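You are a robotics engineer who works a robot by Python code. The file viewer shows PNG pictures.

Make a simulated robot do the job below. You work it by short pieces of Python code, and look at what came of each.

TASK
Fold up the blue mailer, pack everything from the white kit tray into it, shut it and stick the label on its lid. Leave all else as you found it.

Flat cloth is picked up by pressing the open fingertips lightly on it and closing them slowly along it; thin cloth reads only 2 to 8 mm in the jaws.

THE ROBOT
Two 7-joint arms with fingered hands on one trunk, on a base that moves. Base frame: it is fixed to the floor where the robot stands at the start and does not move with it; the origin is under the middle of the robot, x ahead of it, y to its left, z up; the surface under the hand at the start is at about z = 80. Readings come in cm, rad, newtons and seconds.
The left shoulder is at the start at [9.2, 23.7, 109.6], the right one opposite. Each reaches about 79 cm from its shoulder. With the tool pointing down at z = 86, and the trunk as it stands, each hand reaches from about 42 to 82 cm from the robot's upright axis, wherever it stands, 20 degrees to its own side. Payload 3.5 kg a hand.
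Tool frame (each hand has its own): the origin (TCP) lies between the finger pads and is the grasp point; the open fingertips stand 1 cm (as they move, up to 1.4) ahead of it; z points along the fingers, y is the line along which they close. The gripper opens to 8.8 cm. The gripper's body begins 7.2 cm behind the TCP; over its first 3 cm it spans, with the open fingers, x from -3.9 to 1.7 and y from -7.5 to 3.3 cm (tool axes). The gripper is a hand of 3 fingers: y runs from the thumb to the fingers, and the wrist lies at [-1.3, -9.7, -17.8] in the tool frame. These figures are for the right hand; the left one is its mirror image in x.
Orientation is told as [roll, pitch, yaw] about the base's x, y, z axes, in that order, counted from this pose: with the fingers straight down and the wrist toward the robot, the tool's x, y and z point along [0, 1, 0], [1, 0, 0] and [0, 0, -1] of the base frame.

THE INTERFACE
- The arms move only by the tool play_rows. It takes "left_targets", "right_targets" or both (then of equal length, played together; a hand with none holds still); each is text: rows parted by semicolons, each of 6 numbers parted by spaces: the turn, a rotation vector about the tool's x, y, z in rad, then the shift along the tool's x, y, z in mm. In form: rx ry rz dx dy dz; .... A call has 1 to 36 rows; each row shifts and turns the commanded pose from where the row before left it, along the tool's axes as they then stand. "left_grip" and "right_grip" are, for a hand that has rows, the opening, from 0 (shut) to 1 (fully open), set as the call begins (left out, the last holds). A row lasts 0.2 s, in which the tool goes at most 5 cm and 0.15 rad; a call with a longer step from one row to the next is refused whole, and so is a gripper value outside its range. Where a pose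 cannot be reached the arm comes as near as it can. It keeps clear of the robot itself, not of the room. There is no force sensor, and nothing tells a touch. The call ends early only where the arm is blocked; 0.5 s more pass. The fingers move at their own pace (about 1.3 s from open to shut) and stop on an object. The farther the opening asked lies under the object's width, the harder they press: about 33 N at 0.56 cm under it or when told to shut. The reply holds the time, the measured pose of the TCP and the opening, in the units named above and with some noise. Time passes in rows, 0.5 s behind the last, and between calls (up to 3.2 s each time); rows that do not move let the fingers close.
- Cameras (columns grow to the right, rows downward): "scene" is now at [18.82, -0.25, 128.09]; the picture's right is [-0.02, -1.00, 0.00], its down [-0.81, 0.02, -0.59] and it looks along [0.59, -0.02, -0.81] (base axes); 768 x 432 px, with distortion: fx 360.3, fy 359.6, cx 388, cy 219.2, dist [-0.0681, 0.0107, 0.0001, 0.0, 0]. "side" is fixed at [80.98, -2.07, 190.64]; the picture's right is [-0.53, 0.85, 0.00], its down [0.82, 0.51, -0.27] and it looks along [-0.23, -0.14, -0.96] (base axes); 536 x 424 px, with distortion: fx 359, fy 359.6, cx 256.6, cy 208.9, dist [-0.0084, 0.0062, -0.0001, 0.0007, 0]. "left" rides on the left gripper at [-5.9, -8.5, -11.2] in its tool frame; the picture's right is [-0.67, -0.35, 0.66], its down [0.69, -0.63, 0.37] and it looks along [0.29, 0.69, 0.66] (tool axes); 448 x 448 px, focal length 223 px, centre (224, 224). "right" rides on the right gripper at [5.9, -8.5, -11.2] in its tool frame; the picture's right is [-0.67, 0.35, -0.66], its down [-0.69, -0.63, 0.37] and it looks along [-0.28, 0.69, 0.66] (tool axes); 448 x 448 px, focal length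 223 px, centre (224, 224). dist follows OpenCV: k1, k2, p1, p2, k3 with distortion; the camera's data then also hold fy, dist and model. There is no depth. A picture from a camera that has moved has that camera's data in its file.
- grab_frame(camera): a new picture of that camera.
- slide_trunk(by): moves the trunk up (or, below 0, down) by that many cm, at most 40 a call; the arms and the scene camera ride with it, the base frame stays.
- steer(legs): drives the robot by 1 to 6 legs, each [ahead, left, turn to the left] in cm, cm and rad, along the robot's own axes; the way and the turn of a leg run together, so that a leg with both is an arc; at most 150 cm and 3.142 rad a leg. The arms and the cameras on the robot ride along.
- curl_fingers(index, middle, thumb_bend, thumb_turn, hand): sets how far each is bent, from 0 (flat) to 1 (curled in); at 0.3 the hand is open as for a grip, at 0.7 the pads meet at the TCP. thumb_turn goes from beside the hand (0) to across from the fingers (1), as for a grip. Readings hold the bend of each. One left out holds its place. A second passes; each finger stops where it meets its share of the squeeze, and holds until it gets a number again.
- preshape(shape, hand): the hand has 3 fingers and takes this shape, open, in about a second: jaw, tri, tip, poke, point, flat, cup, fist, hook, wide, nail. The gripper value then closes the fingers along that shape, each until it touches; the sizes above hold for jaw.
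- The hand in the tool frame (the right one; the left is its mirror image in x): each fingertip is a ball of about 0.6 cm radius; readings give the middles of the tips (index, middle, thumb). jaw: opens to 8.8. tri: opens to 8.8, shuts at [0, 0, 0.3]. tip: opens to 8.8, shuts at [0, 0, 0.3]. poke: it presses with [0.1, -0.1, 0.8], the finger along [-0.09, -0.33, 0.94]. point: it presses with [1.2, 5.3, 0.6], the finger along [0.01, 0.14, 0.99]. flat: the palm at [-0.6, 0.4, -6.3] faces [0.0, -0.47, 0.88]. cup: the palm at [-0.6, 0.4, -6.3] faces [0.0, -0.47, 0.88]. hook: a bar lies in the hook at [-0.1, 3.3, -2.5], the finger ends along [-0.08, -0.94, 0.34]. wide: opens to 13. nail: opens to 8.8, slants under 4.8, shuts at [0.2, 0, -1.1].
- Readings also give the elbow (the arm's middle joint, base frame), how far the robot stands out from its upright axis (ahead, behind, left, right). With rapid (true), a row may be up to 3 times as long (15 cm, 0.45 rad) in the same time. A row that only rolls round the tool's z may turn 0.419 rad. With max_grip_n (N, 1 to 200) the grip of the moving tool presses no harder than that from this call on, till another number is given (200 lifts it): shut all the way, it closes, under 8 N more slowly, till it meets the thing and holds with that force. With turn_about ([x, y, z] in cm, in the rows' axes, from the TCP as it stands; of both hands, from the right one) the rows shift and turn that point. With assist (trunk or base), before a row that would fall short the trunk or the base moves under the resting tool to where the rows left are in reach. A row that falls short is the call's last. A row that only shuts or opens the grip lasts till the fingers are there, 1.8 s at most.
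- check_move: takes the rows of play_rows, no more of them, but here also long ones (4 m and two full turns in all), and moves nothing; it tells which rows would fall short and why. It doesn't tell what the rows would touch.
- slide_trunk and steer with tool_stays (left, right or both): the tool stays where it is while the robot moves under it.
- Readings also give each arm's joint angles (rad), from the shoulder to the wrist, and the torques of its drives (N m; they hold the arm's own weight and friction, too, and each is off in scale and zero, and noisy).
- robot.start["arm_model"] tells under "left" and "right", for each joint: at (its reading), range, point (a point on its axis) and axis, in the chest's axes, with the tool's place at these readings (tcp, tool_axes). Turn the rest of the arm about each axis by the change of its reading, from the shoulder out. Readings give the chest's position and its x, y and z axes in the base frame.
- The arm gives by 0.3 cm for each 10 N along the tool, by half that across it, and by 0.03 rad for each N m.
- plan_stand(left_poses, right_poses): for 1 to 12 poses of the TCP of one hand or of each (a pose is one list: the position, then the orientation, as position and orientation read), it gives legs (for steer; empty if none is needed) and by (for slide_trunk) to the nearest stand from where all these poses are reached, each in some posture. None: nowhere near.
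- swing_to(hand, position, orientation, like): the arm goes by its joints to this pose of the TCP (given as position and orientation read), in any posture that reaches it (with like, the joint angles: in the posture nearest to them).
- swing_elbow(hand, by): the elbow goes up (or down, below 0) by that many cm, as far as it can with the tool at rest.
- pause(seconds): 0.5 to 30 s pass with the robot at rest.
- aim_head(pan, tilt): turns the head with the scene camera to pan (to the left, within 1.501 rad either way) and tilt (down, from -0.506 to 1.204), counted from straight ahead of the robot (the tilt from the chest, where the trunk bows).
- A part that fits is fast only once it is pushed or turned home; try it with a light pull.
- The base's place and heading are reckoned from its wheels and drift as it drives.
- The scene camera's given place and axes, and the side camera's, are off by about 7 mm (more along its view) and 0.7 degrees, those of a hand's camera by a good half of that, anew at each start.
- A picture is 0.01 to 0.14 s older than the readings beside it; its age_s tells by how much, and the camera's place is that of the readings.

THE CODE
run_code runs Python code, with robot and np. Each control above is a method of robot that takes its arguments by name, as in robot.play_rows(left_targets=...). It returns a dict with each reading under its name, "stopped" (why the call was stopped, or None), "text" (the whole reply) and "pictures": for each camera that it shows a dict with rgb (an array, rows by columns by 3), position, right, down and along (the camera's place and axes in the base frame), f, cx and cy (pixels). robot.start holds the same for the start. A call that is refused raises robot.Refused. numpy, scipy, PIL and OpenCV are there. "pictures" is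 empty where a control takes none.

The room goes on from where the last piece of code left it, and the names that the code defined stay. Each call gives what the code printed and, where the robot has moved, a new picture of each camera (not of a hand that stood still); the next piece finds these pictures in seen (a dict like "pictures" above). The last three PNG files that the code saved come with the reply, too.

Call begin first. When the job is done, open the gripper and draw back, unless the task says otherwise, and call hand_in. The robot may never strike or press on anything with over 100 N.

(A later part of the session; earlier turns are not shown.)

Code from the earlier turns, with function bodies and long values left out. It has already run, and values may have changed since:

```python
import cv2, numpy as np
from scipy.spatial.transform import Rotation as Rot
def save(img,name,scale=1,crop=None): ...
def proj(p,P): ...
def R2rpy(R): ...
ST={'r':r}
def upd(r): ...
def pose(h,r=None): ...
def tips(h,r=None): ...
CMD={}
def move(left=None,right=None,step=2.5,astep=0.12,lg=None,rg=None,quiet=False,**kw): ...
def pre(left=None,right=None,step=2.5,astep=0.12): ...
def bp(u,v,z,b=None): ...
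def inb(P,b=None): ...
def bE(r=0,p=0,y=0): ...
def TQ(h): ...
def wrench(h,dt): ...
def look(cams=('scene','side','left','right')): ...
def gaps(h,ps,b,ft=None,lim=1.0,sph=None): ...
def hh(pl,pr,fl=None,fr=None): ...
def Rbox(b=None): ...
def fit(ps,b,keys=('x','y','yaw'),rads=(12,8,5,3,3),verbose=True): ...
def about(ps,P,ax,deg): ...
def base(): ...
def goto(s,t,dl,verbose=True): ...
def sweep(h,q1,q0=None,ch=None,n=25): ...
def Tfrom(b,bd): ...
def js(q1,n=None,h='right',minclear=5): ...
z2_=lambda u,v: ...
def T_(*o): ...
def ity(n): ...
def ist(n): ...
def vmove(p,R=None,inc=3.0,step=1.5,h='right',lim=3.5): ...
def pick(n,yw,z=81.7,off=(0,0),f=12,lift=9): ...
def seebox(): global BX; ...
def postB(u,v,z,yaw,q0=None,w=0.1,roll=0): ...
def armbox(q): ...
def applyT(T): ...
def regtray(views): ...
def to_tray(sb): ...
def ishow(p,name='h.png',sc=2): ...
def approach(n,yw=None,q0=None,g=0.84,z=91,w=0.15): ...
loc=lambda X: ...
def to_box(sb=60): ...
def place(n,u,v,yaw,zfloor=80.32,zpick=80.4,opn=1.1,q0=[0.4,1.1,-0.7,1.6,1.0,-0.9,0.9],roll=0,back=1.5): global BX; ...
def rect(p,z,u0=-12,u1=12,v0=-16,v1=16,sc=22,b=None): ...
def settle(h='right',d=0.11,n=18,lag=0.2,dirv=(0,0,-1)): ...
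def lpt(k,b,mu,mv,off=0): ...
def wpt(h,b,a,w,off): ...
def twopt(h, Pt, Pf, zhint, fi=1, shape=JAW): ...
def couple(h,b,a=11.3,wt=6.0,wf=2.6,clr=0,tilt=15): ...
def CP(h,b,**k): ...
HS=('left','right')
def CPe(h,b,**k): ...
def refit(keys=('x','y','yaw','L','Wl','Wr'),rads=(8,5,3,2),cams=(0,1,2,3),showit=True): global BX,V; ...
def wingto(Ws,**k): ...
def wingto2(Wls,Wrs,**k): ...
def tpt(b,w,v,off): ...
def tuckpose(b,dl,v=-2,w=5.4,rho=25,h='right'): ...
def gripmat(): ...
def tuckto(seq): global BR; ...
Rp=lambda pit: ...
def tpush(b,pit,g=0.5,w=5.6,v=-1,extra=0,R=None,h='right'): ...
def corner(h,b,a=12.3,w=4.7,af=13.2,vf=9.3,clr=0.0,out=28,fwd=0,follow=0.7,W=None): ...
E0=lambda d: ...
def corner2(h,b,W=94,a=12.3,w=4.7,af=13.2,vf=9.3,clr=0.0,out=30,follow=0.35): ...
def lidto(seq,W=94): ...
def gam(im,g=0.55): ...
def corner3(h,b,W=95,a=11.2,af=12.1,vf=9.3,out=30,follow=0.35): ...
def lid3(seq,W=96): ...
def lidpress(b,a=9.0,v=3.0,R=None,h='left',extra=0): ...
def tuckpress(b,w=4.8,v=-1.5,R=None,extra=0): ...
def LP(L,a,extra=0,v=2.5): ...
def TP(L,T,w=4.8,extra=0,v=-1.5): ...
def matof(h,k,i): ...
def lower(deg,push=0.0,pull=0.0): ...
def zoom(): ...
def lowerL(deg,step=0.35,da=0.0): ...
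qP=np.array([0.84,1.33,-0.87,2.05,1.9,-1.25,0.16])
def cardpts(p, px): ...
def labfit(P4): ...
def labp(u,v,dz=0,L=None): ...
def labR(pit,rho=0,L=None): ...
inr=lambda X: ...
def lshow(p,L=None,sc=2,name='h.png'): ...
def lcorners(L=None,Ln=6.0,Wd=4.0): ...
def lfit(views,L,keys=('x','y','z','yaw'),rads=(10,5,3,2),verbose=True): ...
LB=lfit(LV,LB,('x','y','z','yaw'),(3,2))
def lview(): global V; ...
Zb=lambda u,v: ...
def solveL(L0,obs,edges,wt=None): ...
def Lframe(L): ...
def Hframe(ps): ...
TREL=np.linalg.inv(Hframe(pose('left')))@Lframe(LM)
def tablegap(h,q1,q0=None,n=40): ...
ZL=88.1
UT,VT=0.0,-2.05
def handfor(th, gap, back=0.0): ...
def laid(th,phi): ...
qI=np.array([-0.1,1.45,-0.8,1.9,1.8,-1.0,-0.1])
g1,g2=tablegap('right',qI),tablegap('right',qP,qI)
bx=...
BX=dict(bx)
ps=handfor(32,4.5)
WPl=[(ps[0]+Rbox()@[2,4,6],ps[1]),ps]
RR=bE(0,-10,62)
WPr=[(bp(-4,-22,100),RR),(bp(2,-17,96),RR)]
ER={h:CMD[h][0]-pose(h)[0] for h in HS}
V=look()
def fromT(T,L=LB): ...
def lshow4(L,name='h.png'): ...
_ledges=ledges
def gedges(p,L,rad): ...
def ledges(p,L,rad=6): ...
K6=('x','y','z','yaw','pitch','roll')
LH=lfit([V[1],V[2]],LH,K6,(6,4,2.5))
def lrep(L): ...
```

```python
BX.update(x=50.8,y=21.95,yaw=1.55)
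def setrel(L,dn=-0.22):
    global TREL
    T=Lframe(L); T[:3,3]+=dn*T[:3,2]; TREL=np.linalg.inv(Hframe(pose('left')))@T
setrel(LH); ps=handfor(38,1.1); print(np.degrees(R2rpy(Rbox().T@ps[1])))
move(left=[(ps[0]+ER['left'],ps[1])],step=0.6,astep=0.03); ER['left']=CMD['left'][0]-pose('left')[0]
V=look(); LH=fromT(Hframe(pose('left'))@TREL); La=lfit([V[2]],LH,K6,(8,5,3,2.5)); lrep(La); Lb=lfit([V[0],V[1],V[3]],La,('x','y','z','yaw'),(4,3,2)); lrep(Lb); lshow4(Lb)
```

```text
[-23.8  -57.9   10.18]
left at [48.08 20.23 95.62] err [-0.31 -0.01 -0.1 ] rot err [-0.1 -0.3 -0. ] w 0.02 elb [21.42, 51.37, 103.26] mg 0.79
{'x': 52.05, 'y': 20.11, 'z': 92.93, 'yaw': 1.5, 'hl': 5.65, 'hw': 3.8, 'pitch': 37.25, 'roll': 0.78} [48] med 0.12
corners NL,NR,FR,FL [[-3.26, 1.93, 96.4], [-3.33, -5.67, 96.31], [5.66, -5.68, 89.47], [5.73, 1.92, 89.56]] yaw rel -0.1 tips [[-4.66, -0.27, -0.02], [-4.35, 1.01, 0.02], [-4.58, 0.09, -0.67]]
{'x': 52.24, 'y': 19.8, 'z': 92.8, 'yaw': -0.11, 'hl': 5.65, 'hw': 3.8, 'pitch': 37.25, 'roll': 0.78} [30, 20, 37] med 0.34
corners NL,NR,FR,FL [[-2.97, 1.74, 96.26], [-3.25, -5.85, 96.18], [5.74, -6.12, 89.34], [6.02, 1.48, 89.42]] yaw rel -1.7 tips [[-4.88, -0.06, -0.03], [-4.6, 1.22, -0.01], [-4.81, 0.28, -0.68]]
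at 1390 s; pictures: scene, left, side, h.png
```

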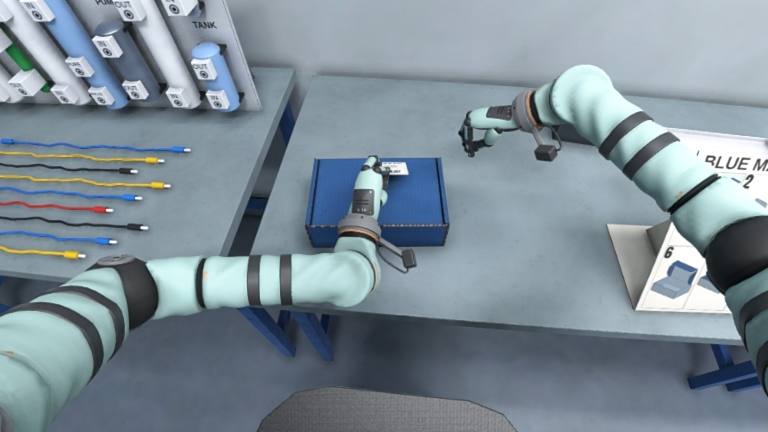

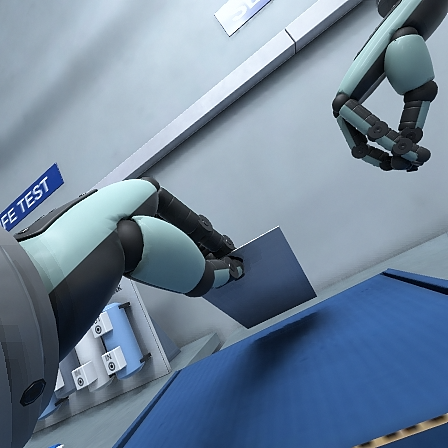

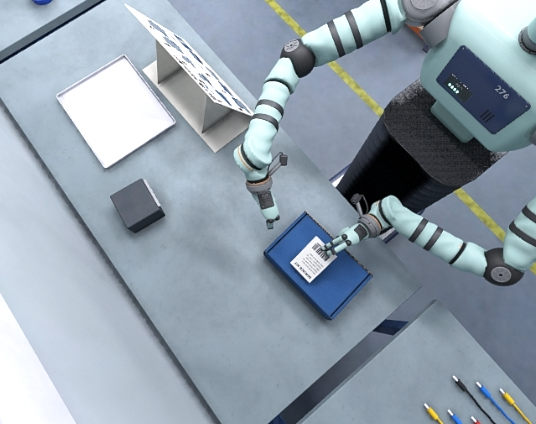

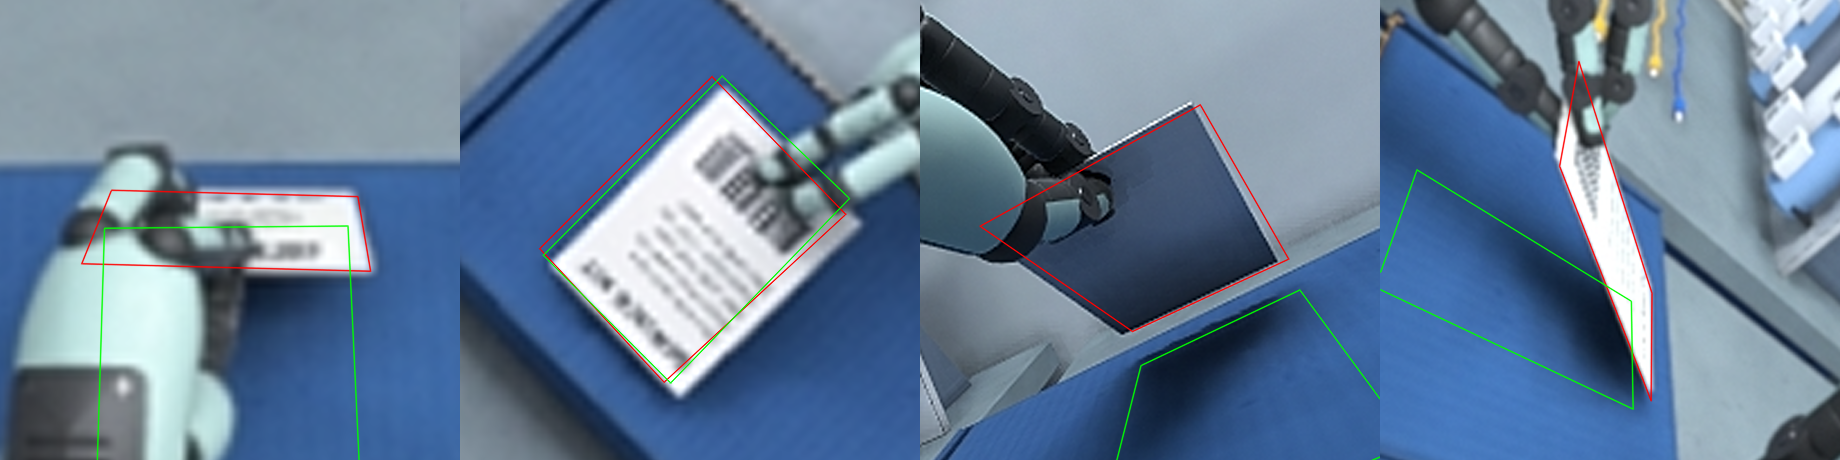

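```python
setrel(La); th=37.3
def go_left(ps,step=0.4): move(left=[(p+ER['left'],R) for p,R in ps],step=step,astep=0.03,quiet=True)
go_left([handfor(th,0.0)]); go_left([laid(th,a) for a in (33,28)],0.3)
V=look(); LH=fromT(Hframe(pose('left'))@TREL); lshow4(LH); print(ST['r']['left_fingertips'])
```

```text
[[-0.45, 0.18, 0.28], [0.85, 0.33, 0.25], [-0.04, -0.43, 0.18]]
at 1392 s; pictures: scene, left, side, h.png
```

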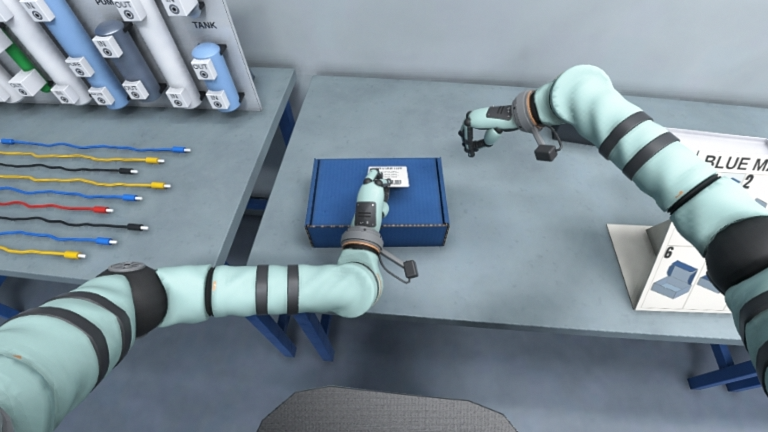

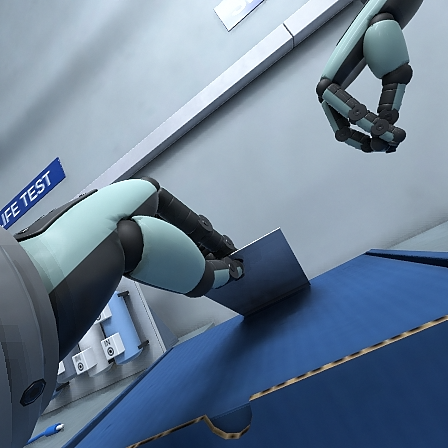

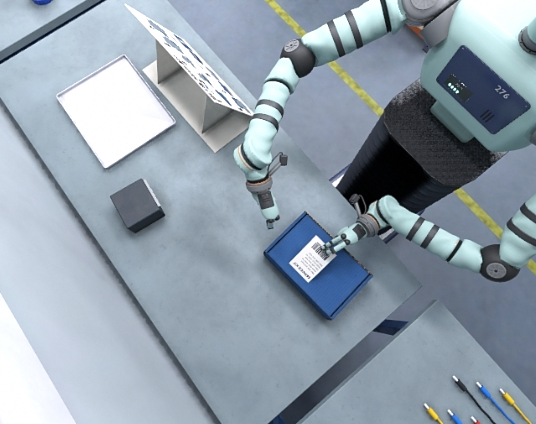

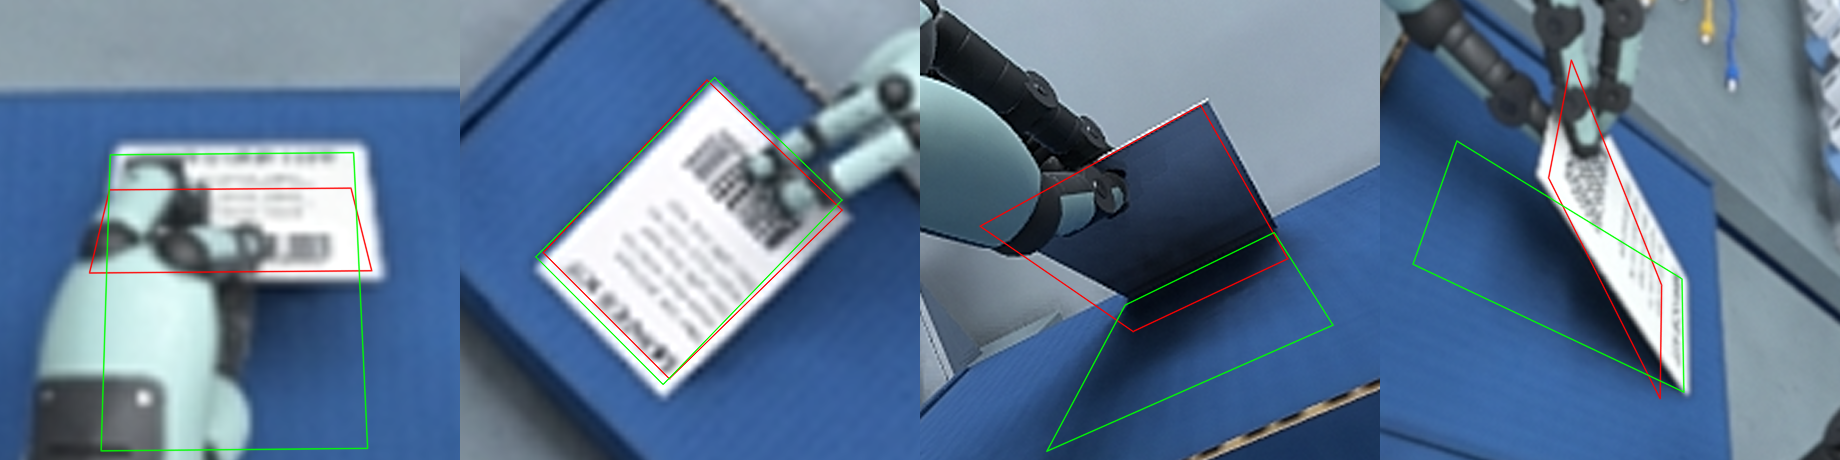

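```python
ps=laid(th,6); print(gaps('left',ps,BX,None,1.0))
go_left([laid(th,a) for a in (22,16,11,6.5)],0.3); print(tips('left')[:,2],ST['r']['left_fingertips'])
V=look(); LF=dict(LB,x=bp(UT,VT,0)[0],y=bp(UT,VT,0)[1],z=ZL,yaw=BX['yaw'],pitch=0,roll=0); lshow4(LF)
```

```text
{'thumb/L': 0.7, 'thumbtip/L': 0.9, 'thumb/T': 0.9}
[90.32 90.41 89.58] [[-0.39, 0.09, 0.33], [0.91, 0.52, 0.3], [0.03, -0.74, 0.2]]
at 1395 s; pictures: scene, left, side, h.png
```

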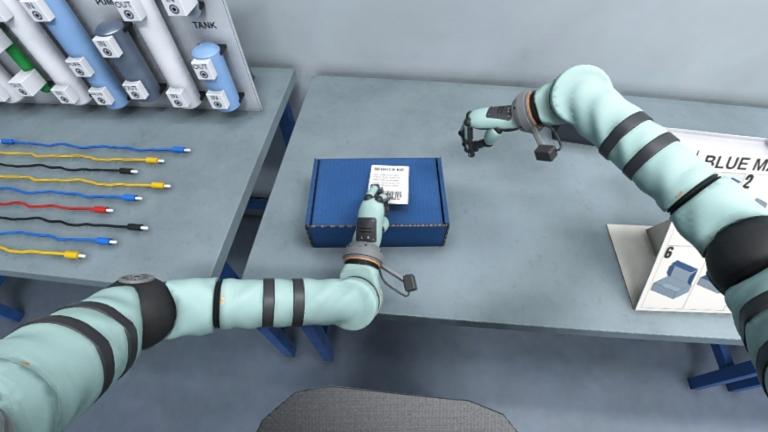

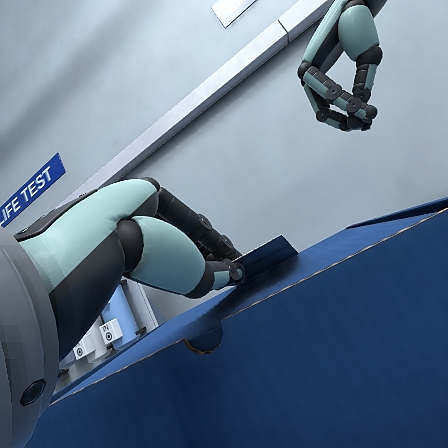

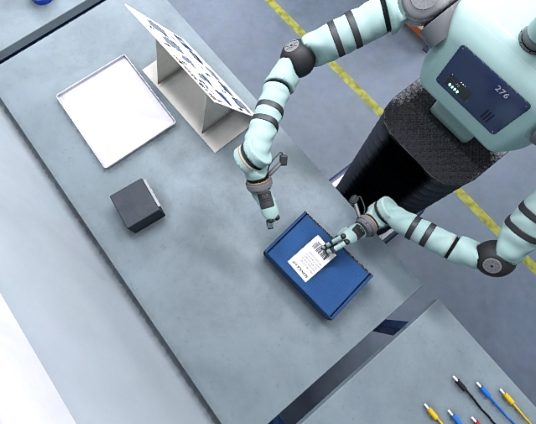

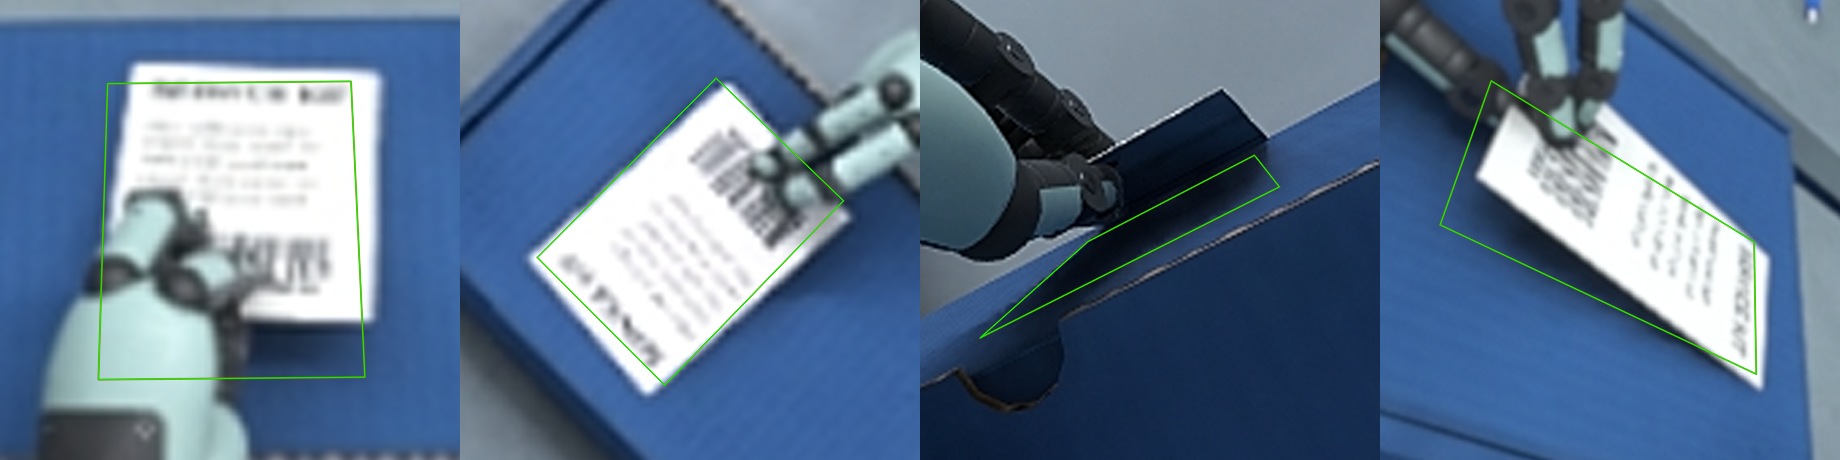

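```python
def lmeas(L,keys=K6,cams=(0,1,3),show=True):
    global V
    V=look(); L=lfit([V[i] for i in cams],L,keys,(9,6,4,2.5)); print('centre',inb([L['x'],L['y'],L['z']],BX).round(2)); lrep(L)
    for i in cams:
        b=fit([V[i]],BX,('x','y','yaw'),(4,3,2),verbose=False); l=lfit([V[i]],L,('x','y','yaw'),(4,3,2),verbose=False); C=inb(lcorners(l),b)
        print('  cam',i,'far edge u %.2f v %.2f'%tuple(C[2:].mean(0)[:2]),'near u %.2f v %.2f'%tuple(C[:2].mean(0)[:2]),'yaw %.1f'%(l['yaw']-b['yaw']))
    if show: lshow4(L)
    return L
LC=lmeas(dict(LF,x=LF['x']+0.5,y=LF['y']-0.2,z=ZL+1.1,pitch=11,yaw=LF['yaw']-3))
```

```text
{'x': 51.33, 'y': 19.44, 'z': 89.36, 'yaw': -2.53, 'hl': 5.65, 'hw': 3.8, 'pitch': 10.42, 'roll': 1.1} [45, 27, 45] med 0.26
centre [ 0.46 -2.52 89.36]
corners NL,NR,FR,FL [[-4.8, 1.66, 90.46], [-5.37, -5.92, 90.31], [5.72, -6.71, 88.27], [6.29, 0.87, 88.41]] yaw rel -4.1 tips [[-4.52, -0.21, 0.14], [-4.22, 1.12, 0.26], [-4.87, 0.09, -0.68]]
  cam 0 far edge u 6.03 v -3.02 near u -5.05 v -2.27 yaw -3.9
  cam 1 far edge u 6.15 v -2.27 near u -4.93 v -1.45 yaw -4.3
  cam 3 far edge u 6.02 v -2.62 near u -5.05 v -1.70 yaw -4.7
at 1395 s; pictures: h.png
```

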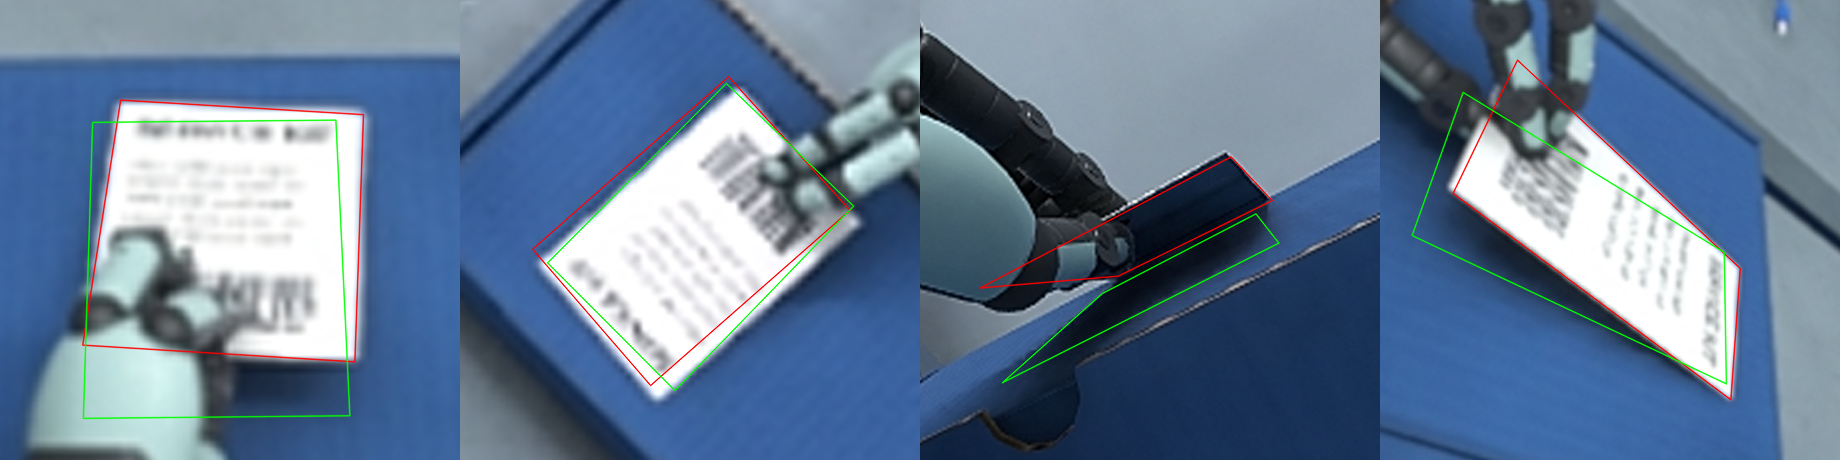

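```python
def adjust(dyaw,du,dv,dz=0):
    global LC
    c=tips('left').mean(0); d=Rbox()@[du,dv,dz]; p,R=about(CMD['left'],c,[0,0,1],dyaw); move(left=[(p+d,R)],step=0.15,astep=0.015,quiet=True)
    x=about((np.array([LC['x'],LC['y'],LC['z']]),np.eye(3)),c,[0,0,1],dyaw)[0]+d; LC=dict(LC,x=x[0],y=x[1],z=x[2],yaw=LC['yaw']+dyaw)
adjust(4.3,-0.42,-0.15,-0.15); LC=lmeas(LC)
```

```text
{'x': 51.07, 'y': 19.51, 'z': 89.34, 'yaw': 0.92, 'hl': 5.65, 'hw': 3.8, 'pitch': 11.03, 'roll': 0.77} [45, 25, 40] med 0.29
centre [ 0.21 -2.45 89.34]
corners NL,NR,FR,FL [[-5.29, 1.41, 90.47], [-5.39, -6.18, 90.37], [5.7, -6.31, 88.21], [5.8, 1.29, 88.31]] yaw rel -0.6 tips [[-4.52, 0.06, 0.06], [-4.23, 1.39, 0.19], [-4.86, 0.36, -0.76]]
  cam 0 far edge u 5.71 v -2.69 near u -5.38 v -2.43 yaw -1.3
  cam 1 far edge u 5.83 v -1.97 near u -5.26 v -1.61 yaw -1.9
  cam 3 far edge u 5.90 v -2.16 near u -5.19 v -2.05 yaw -0.6
at 1396 s; pictures: scene, left, side, h.png
```

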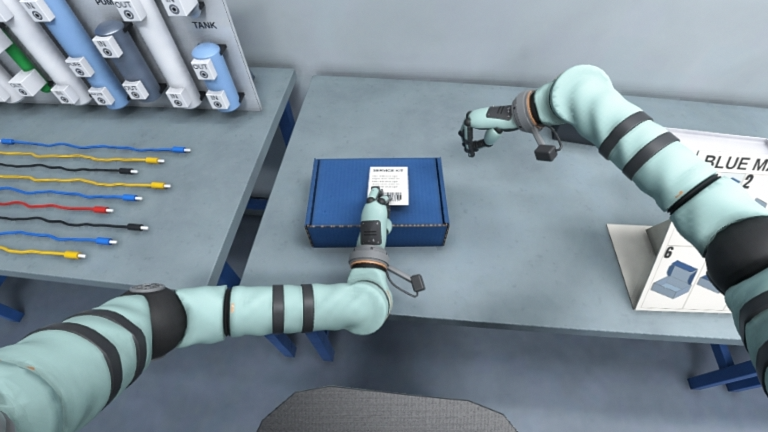

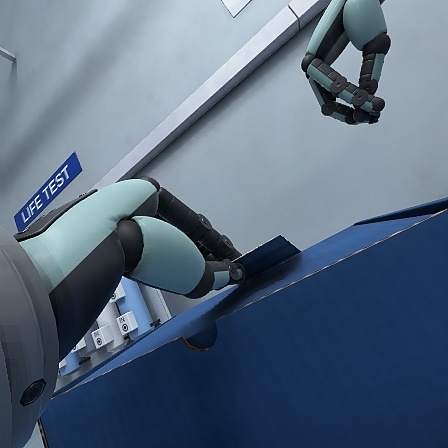

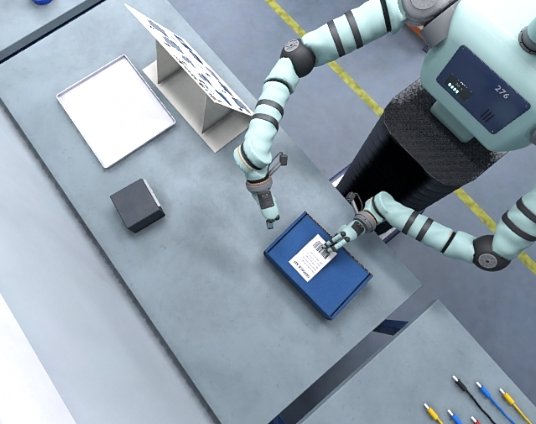

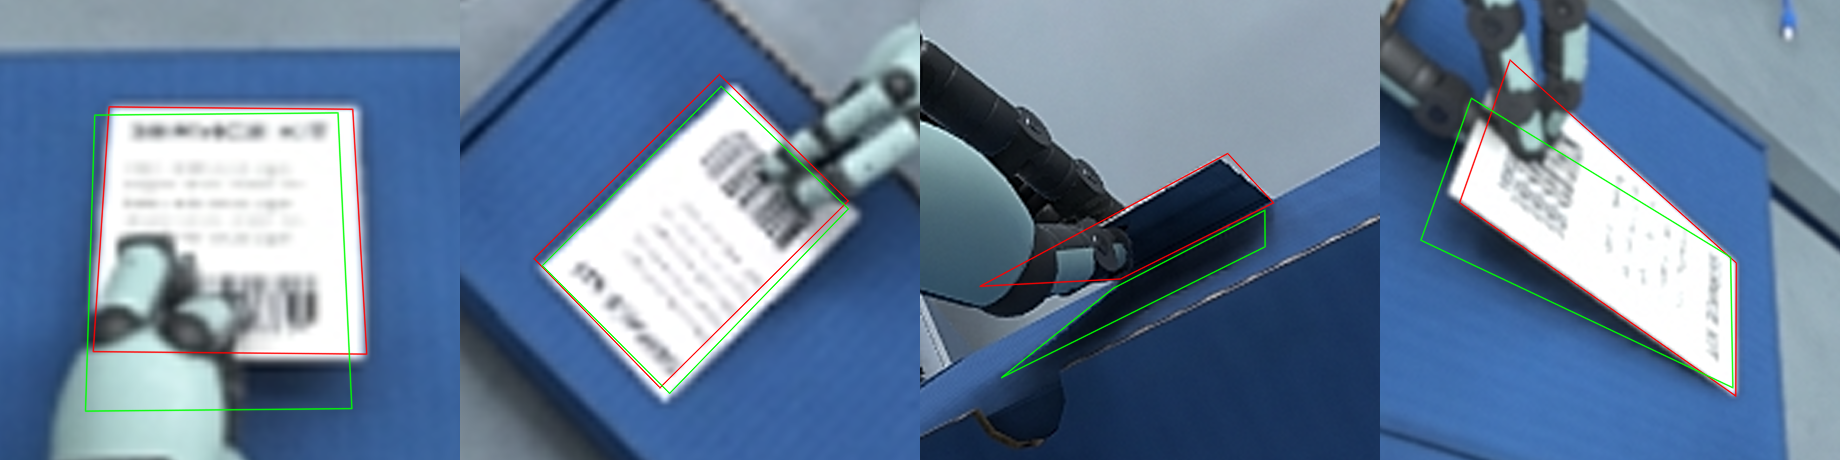

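```python
adjust(1.1,-0.05,0.0,-0.1)
def RP(u,v,z,R=None):
    R=RR if R is None else R; t=np.array(ST['r']['right_fingertips']); low=(t@R.T)[:,2].min(); return (bp(u,v,z+0.6-low)-(R@t.mean(0))*[1,1,0]+ER['right'],R)
RR=bE(0,-8,72)
for u in (4.3,1.5,-0.5): print(u,hh(CMD['left'],RP(u,-2.1,ZL)))
WP=[RP(4.3,-8,ZL+5),RP(4.3,-2.1,ZL+1.3)]; pre(right=WP+[RP(4.3,-2.1,ZL)])
move(right=WP,step=1.5); ER['right']=CMD['right'][0]-pose('right')[0]
LC=lmeas(LC,cams=(0,1))
```

```text
4.3 (6.5, 'middletip', 'index')
1.5 (3.8, 'middletip', 'index')
-0.5 (1.8, 'middle', 'index')
pre right maxerr 0.26 min margin 0.16 card 13.0 qend [ 1.3  -0.01 -0.82  0.19  2.06 -1.1  -1.04]
right at [54.84 20.03 90.07] err [-0.18 -0.15 -0.02] rot err [-0.2  0.1 -0.1] w 0.01 elb [26.26, -1.33, 113.61] mg 0.42
{'x': 51.0, 'y': 19.56, 'z': 89.18, 'yaw': 0.77, 'hl': 5.65, 'hw': 3.8, 'pitch': 8.76, 'roll': 0.01} [40, 11] med 0.20
centre [ 0.14 -2.4  89.18]
corners NL,NR,FR,FL [[-5.39, 1.48, 90.05], [-5.5, -6.12, 90.04], [5.67, -6.27, 88.32], [5.78, 1.33, 88.32]] yaw rel -0.8 tips [[-4.48, -0.14, 0.25], [-4.22, 1.2, 0.38], [-4.86, 0.15, -0.55]]
  cam 0 far edge u 5.72 v -2.56 near u -5.45 v -2.40 yaw -0.9
  cam 1 far edge u 5.66 v -1.88 near u -5.51 v -1.69 yaw -1.0
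at 1400 s; pictures: scene, right, side, h.png
```

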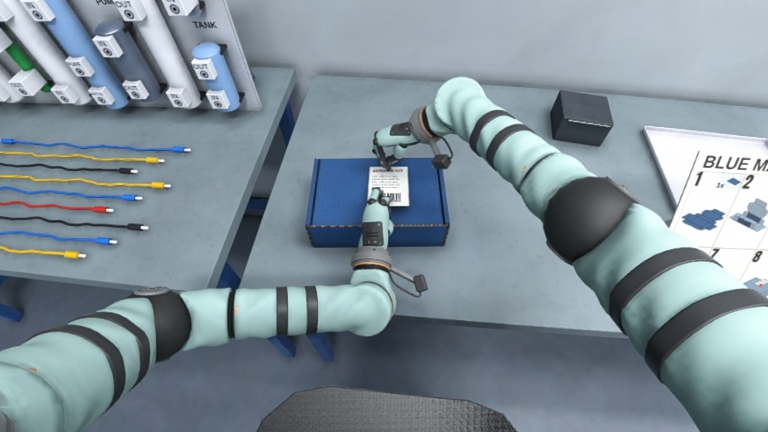

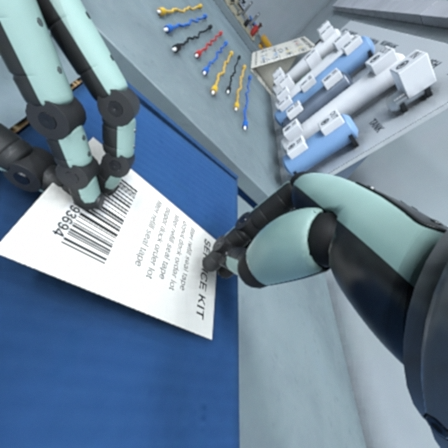

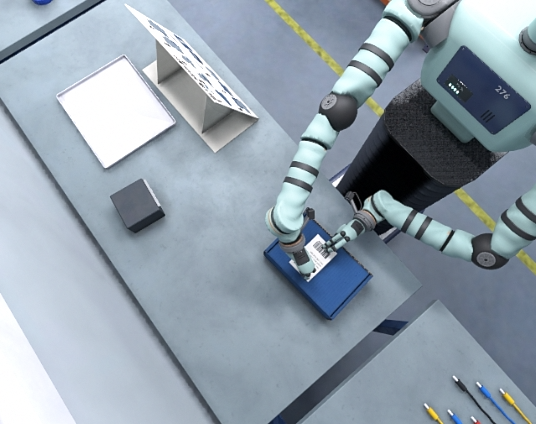

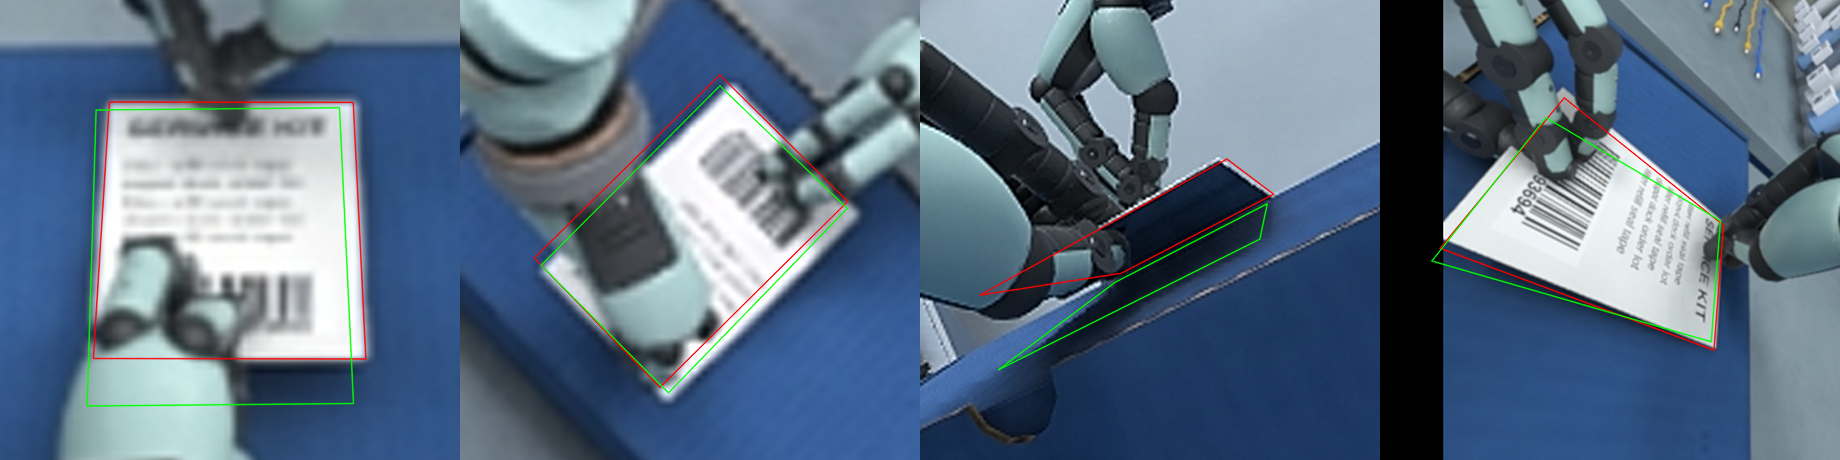

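```python
RR=bE(0,-12,55)
for u in (4.0,1.5,-0.3): print(u,hh(CMD['left'],RP(u,-2.1,ZL)))
move(right=[RP(4.0,-2.1,ZL+0.9)],step=0.5,astep=0.05); ER['right']=CMD['right'][0]-pose('right')[0]
def dab(lag=0.2,n=16,d=0.12,zmin=87.3,verbose=True):
    t0=TQ('right'); z0=pose('right')[0][2]-CMD['right'][0][2]; out=[]
    for i in range(n):
        move(right=[CMD['right'][0]-[0,0,d]],quiet=True); e=pose('right')[0][2]-CMD['right'][0][2]-z0; zt=tips('right')[:,2].min()-0.6
        out.append('%.2f/%.2f/%.0f'%(zt,e,wrench('right',TQ('right')-t0)[2]))
        if (e>lag and zt<88.7) or zt<zmin: break
    if verbose: print(' '.join(out))
    return zt,e
dab(0.25); V=look(); lshow4(LC)
```

```text
4.0 (4.6, 'index', 'cam')
1.5 (3.4, 'indextip', 'thumb')
-0.3 (1.9, 'indextip', 'thumb')
right at [54.64 20.21 89.7 ] err [-0.22 -0.03 -0.02] rot err [-0.2 -0.1  0. ] w 0.01 elb [25.0, -7.61, 110.92] mg 0.67
88.98/0.10/-0 88.97/0.21/0 88.65/0.01/1 88.67/0.15/1 88.46/0.11/3 88.48/0.20/7 88.46/0.30/11
at 1406 s; pictures: scene, right, side, h.png
```

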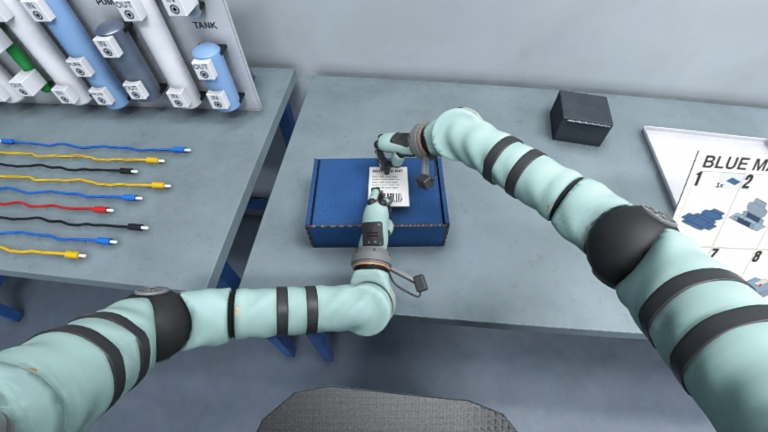

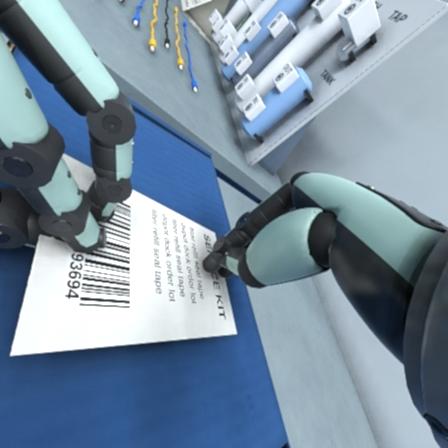

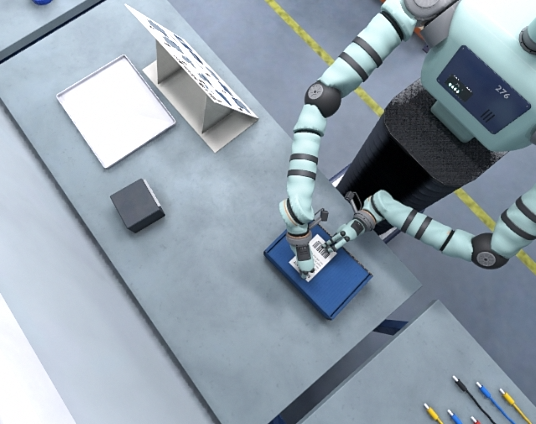

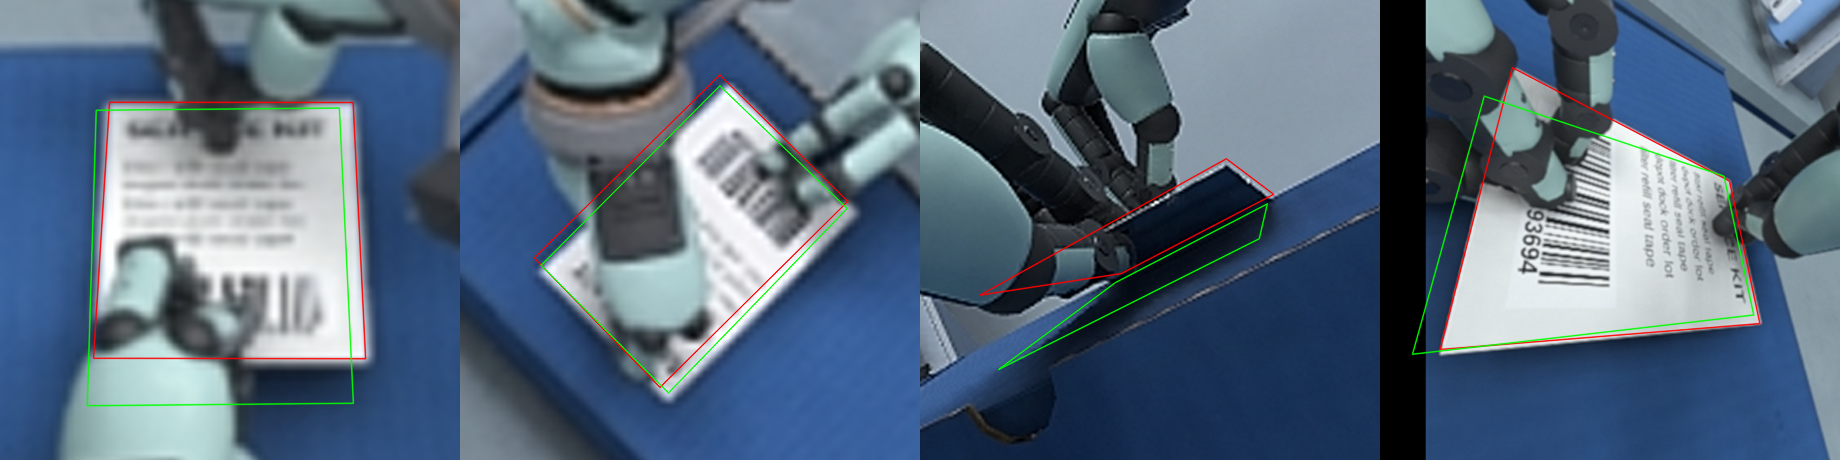

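```python
upd(robot.curl_fingers(index=0.42,middle=0.42,hand='left')); print(ST['r']['left_fingertips'],tips('left')[:,2])
move(left=[CMD['left'][0]+Rbox()@[-0.7,0,-0.05]],right=[CMD['right'][0]-[0,0,0.08]],step=0.15,quiet=True)
move(left=[CMD['left'][0]+Rbox()@[-2.0,0,0.0]],step=0.25,quiet=True)
print(pose('right')[0]-CMD['right'][0]+ER['right'],tips('right')[:,2]-0.6)
V=look(); lshow4(LF)
```

```text
[[-0.45, 0.78, 0.48], [0.87, 1.46, 0.32], [-0.02, -1.0, 0.32]] [90.61 90.97 89.08]
[0.32 0.13 0.26] [88.38 88.34 88.71]
at 1411 s; pictures: scene, left, side, h.png
```

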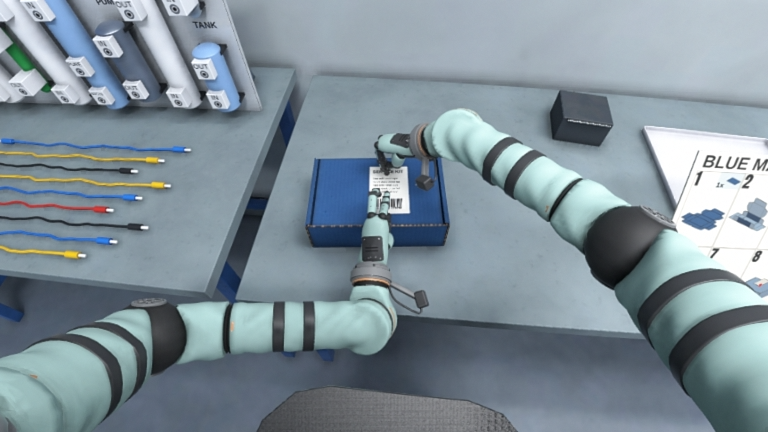

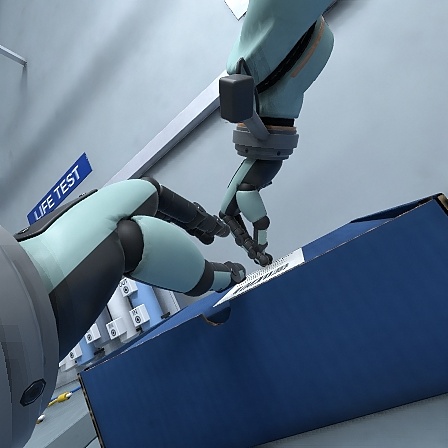

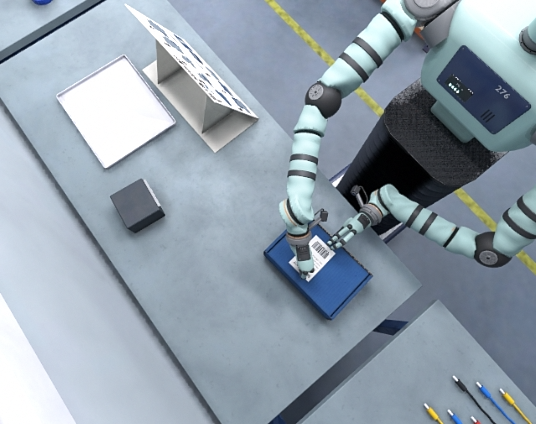

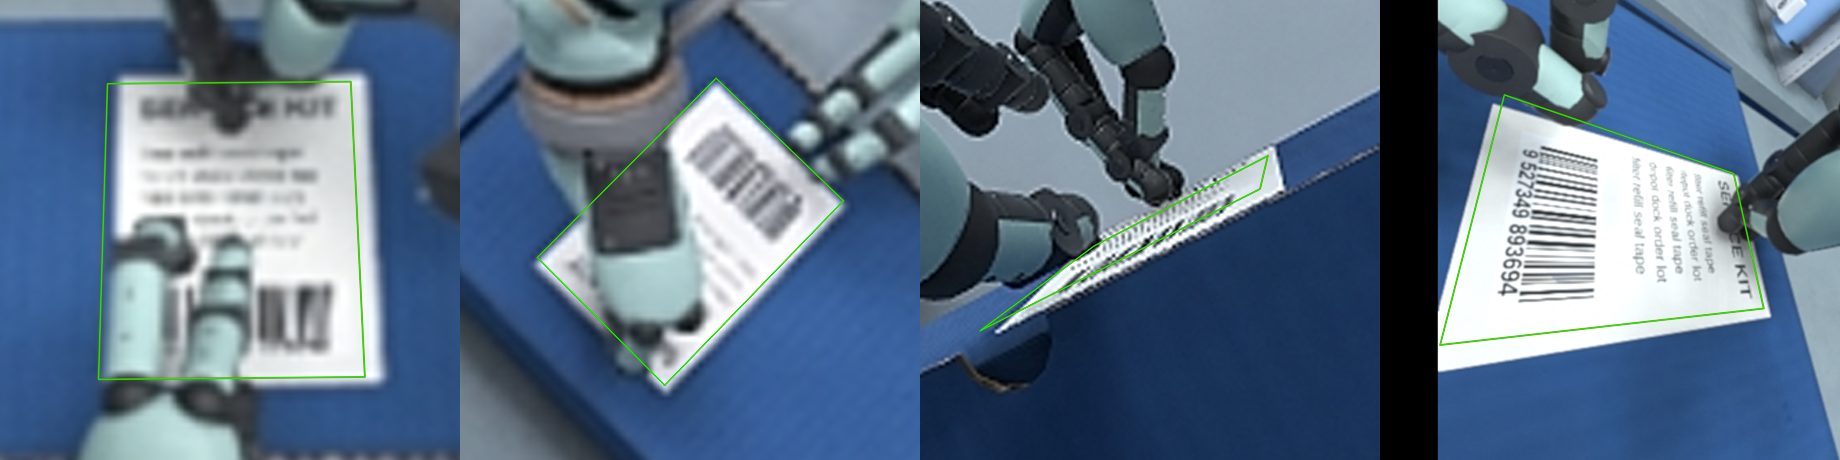

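```python
move(left=[CMD['left'][0]+Rbox()@[-2,1,2.5],CMD['left'][0]+Rbox()@[-3,16,7]],step=1.2,quiet=True)
def pressat(u,v,lag=0.25,hold=0.5,zh=88.9):
    move(right=[CMD['right'][0]+[0,0,0.9]],step=0.5,quiet=True); move(right=[RP(u,v,zh)],step=1.2,quiet=True); ER['right']=CMD['right'][0]-pose('right')[0]
    print((u,v),end=' '); r=dab(lag,n=16,d=0.15,zmin=87.2); upd(robot.pause(seconds=hold)); return r
pressat(0,-2.2,hold=1.5); pressat(-3.8,-2.2,hold=1.0)
V=look(); lshow4(LF)
```

```text
(0, -2.2) 88.85/0.12/-1 88.61/0.03/-1 88.46/0.03/-3 88.41/0.13/-0 88.22/0.09/-1 88.16/0.18/1 88.07/0.28/5
(-3.8, -2.2) 88.68/-0.03/-0 88.64/0.08/-3 88.43/0.02/-0 88.44/0.18/-0 88.10/-0.01/-3 88.00/0.04/-1 87.99/0.18/-1 87.97/0.31/3
at 1430 s; pictures: scene, right, left, side, h.png
```

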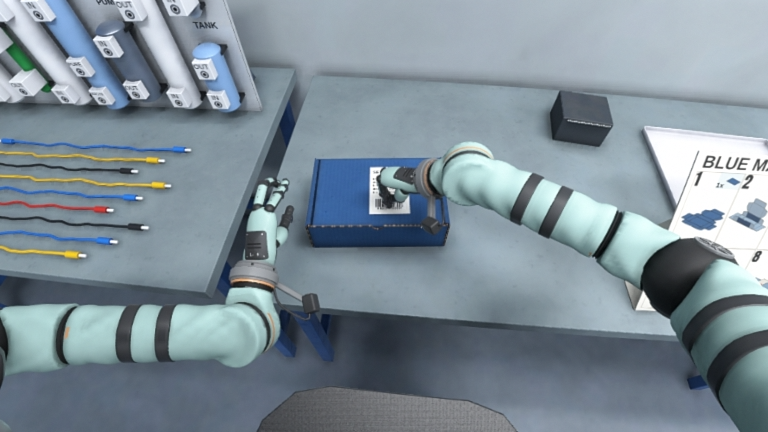

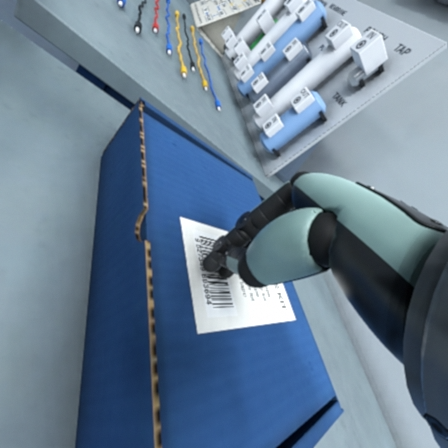

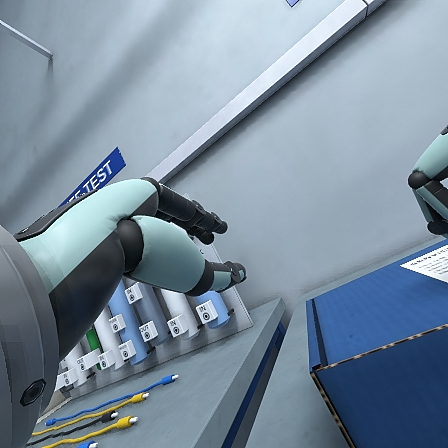

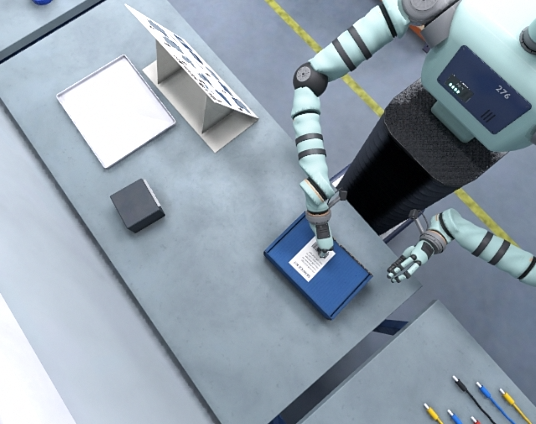

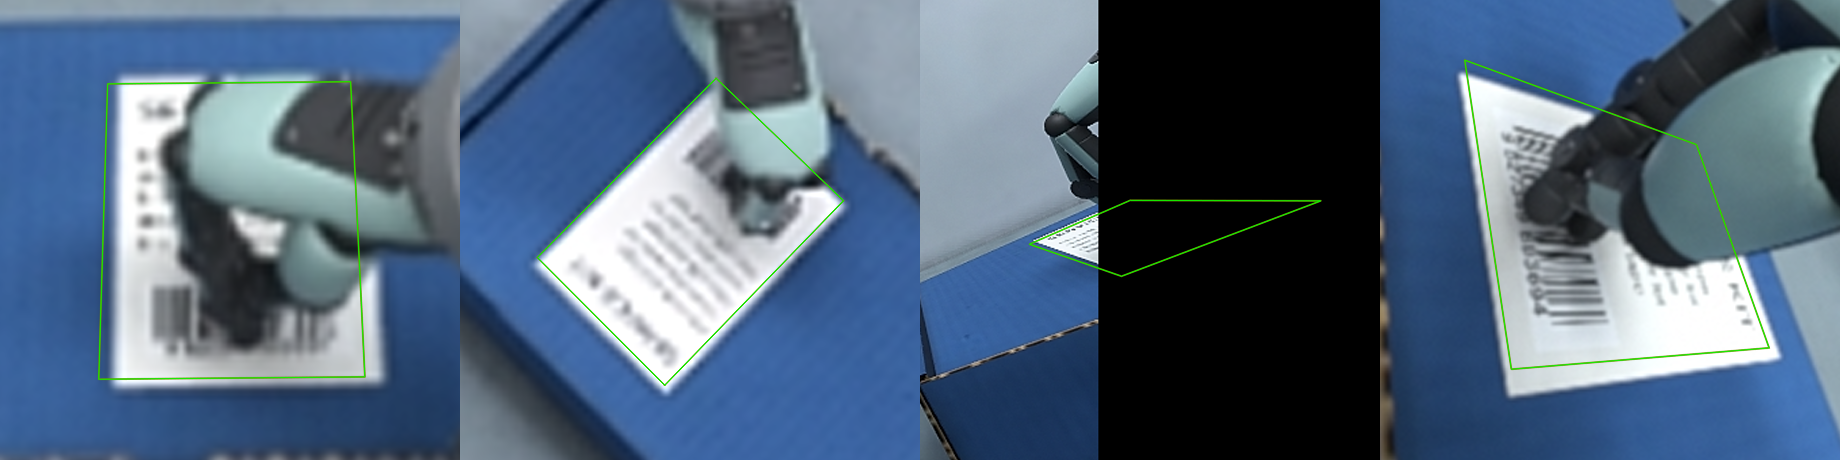

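```python
upd(robot.pause(seconds=1))
for (u,v) in [(-3.8,0.3),(-3.8,-4.7),(0,-4.7),(0,-2.2),(0,0.3)]:
    pressat(u,v,lag=0.3,hold=1)
V=look(); lshow4(LF)
```

```text
(-3.8, 0.3) 88.85/0.08/1 88.61/-0.01/-0 88.50/0.03/-1 88.49/0.17/1 88.36/0.19/2 88.17/0.15/1 87.89/0.02/0 87.88/0.12/3 87.97/0.36/7
(-3.8, -4.7) 88.73/0.11/-2 88.55/0.08/-2 88.42/0.10/-0 88.34/0.17/0 88.18/0.16/-0 88.08/0.21/-2 87.89/0.17/-1 87.87/0.30/2
(0, -4.7) 88.86/-0.11/1 88.63/-0.19/3 88.56/-0.11/3 88.32/-0.20/3 88.27/-0.10/2 88.07/-0.15/2 88.02/-0.05/5 88.01/0.09/7 88.03/0.20/10 88.11/0.43/13
(0, -2.2) 88.53/-0.08/1 88.51/0.05/-1 88.27/-0.04/1 88.07/-0.09/-0 88.22/0.21/-0 88.15/0.32/3
(0, 0.3) 88.76/0.15/2 88.58/0.12/2 88.33/0.02/2 88.25/0.09/2 88.17/0.16/3 88.00/0.19/6 87.99/0.33/7
at 1468 s; pictures: scene, right, left, side, h.png
```

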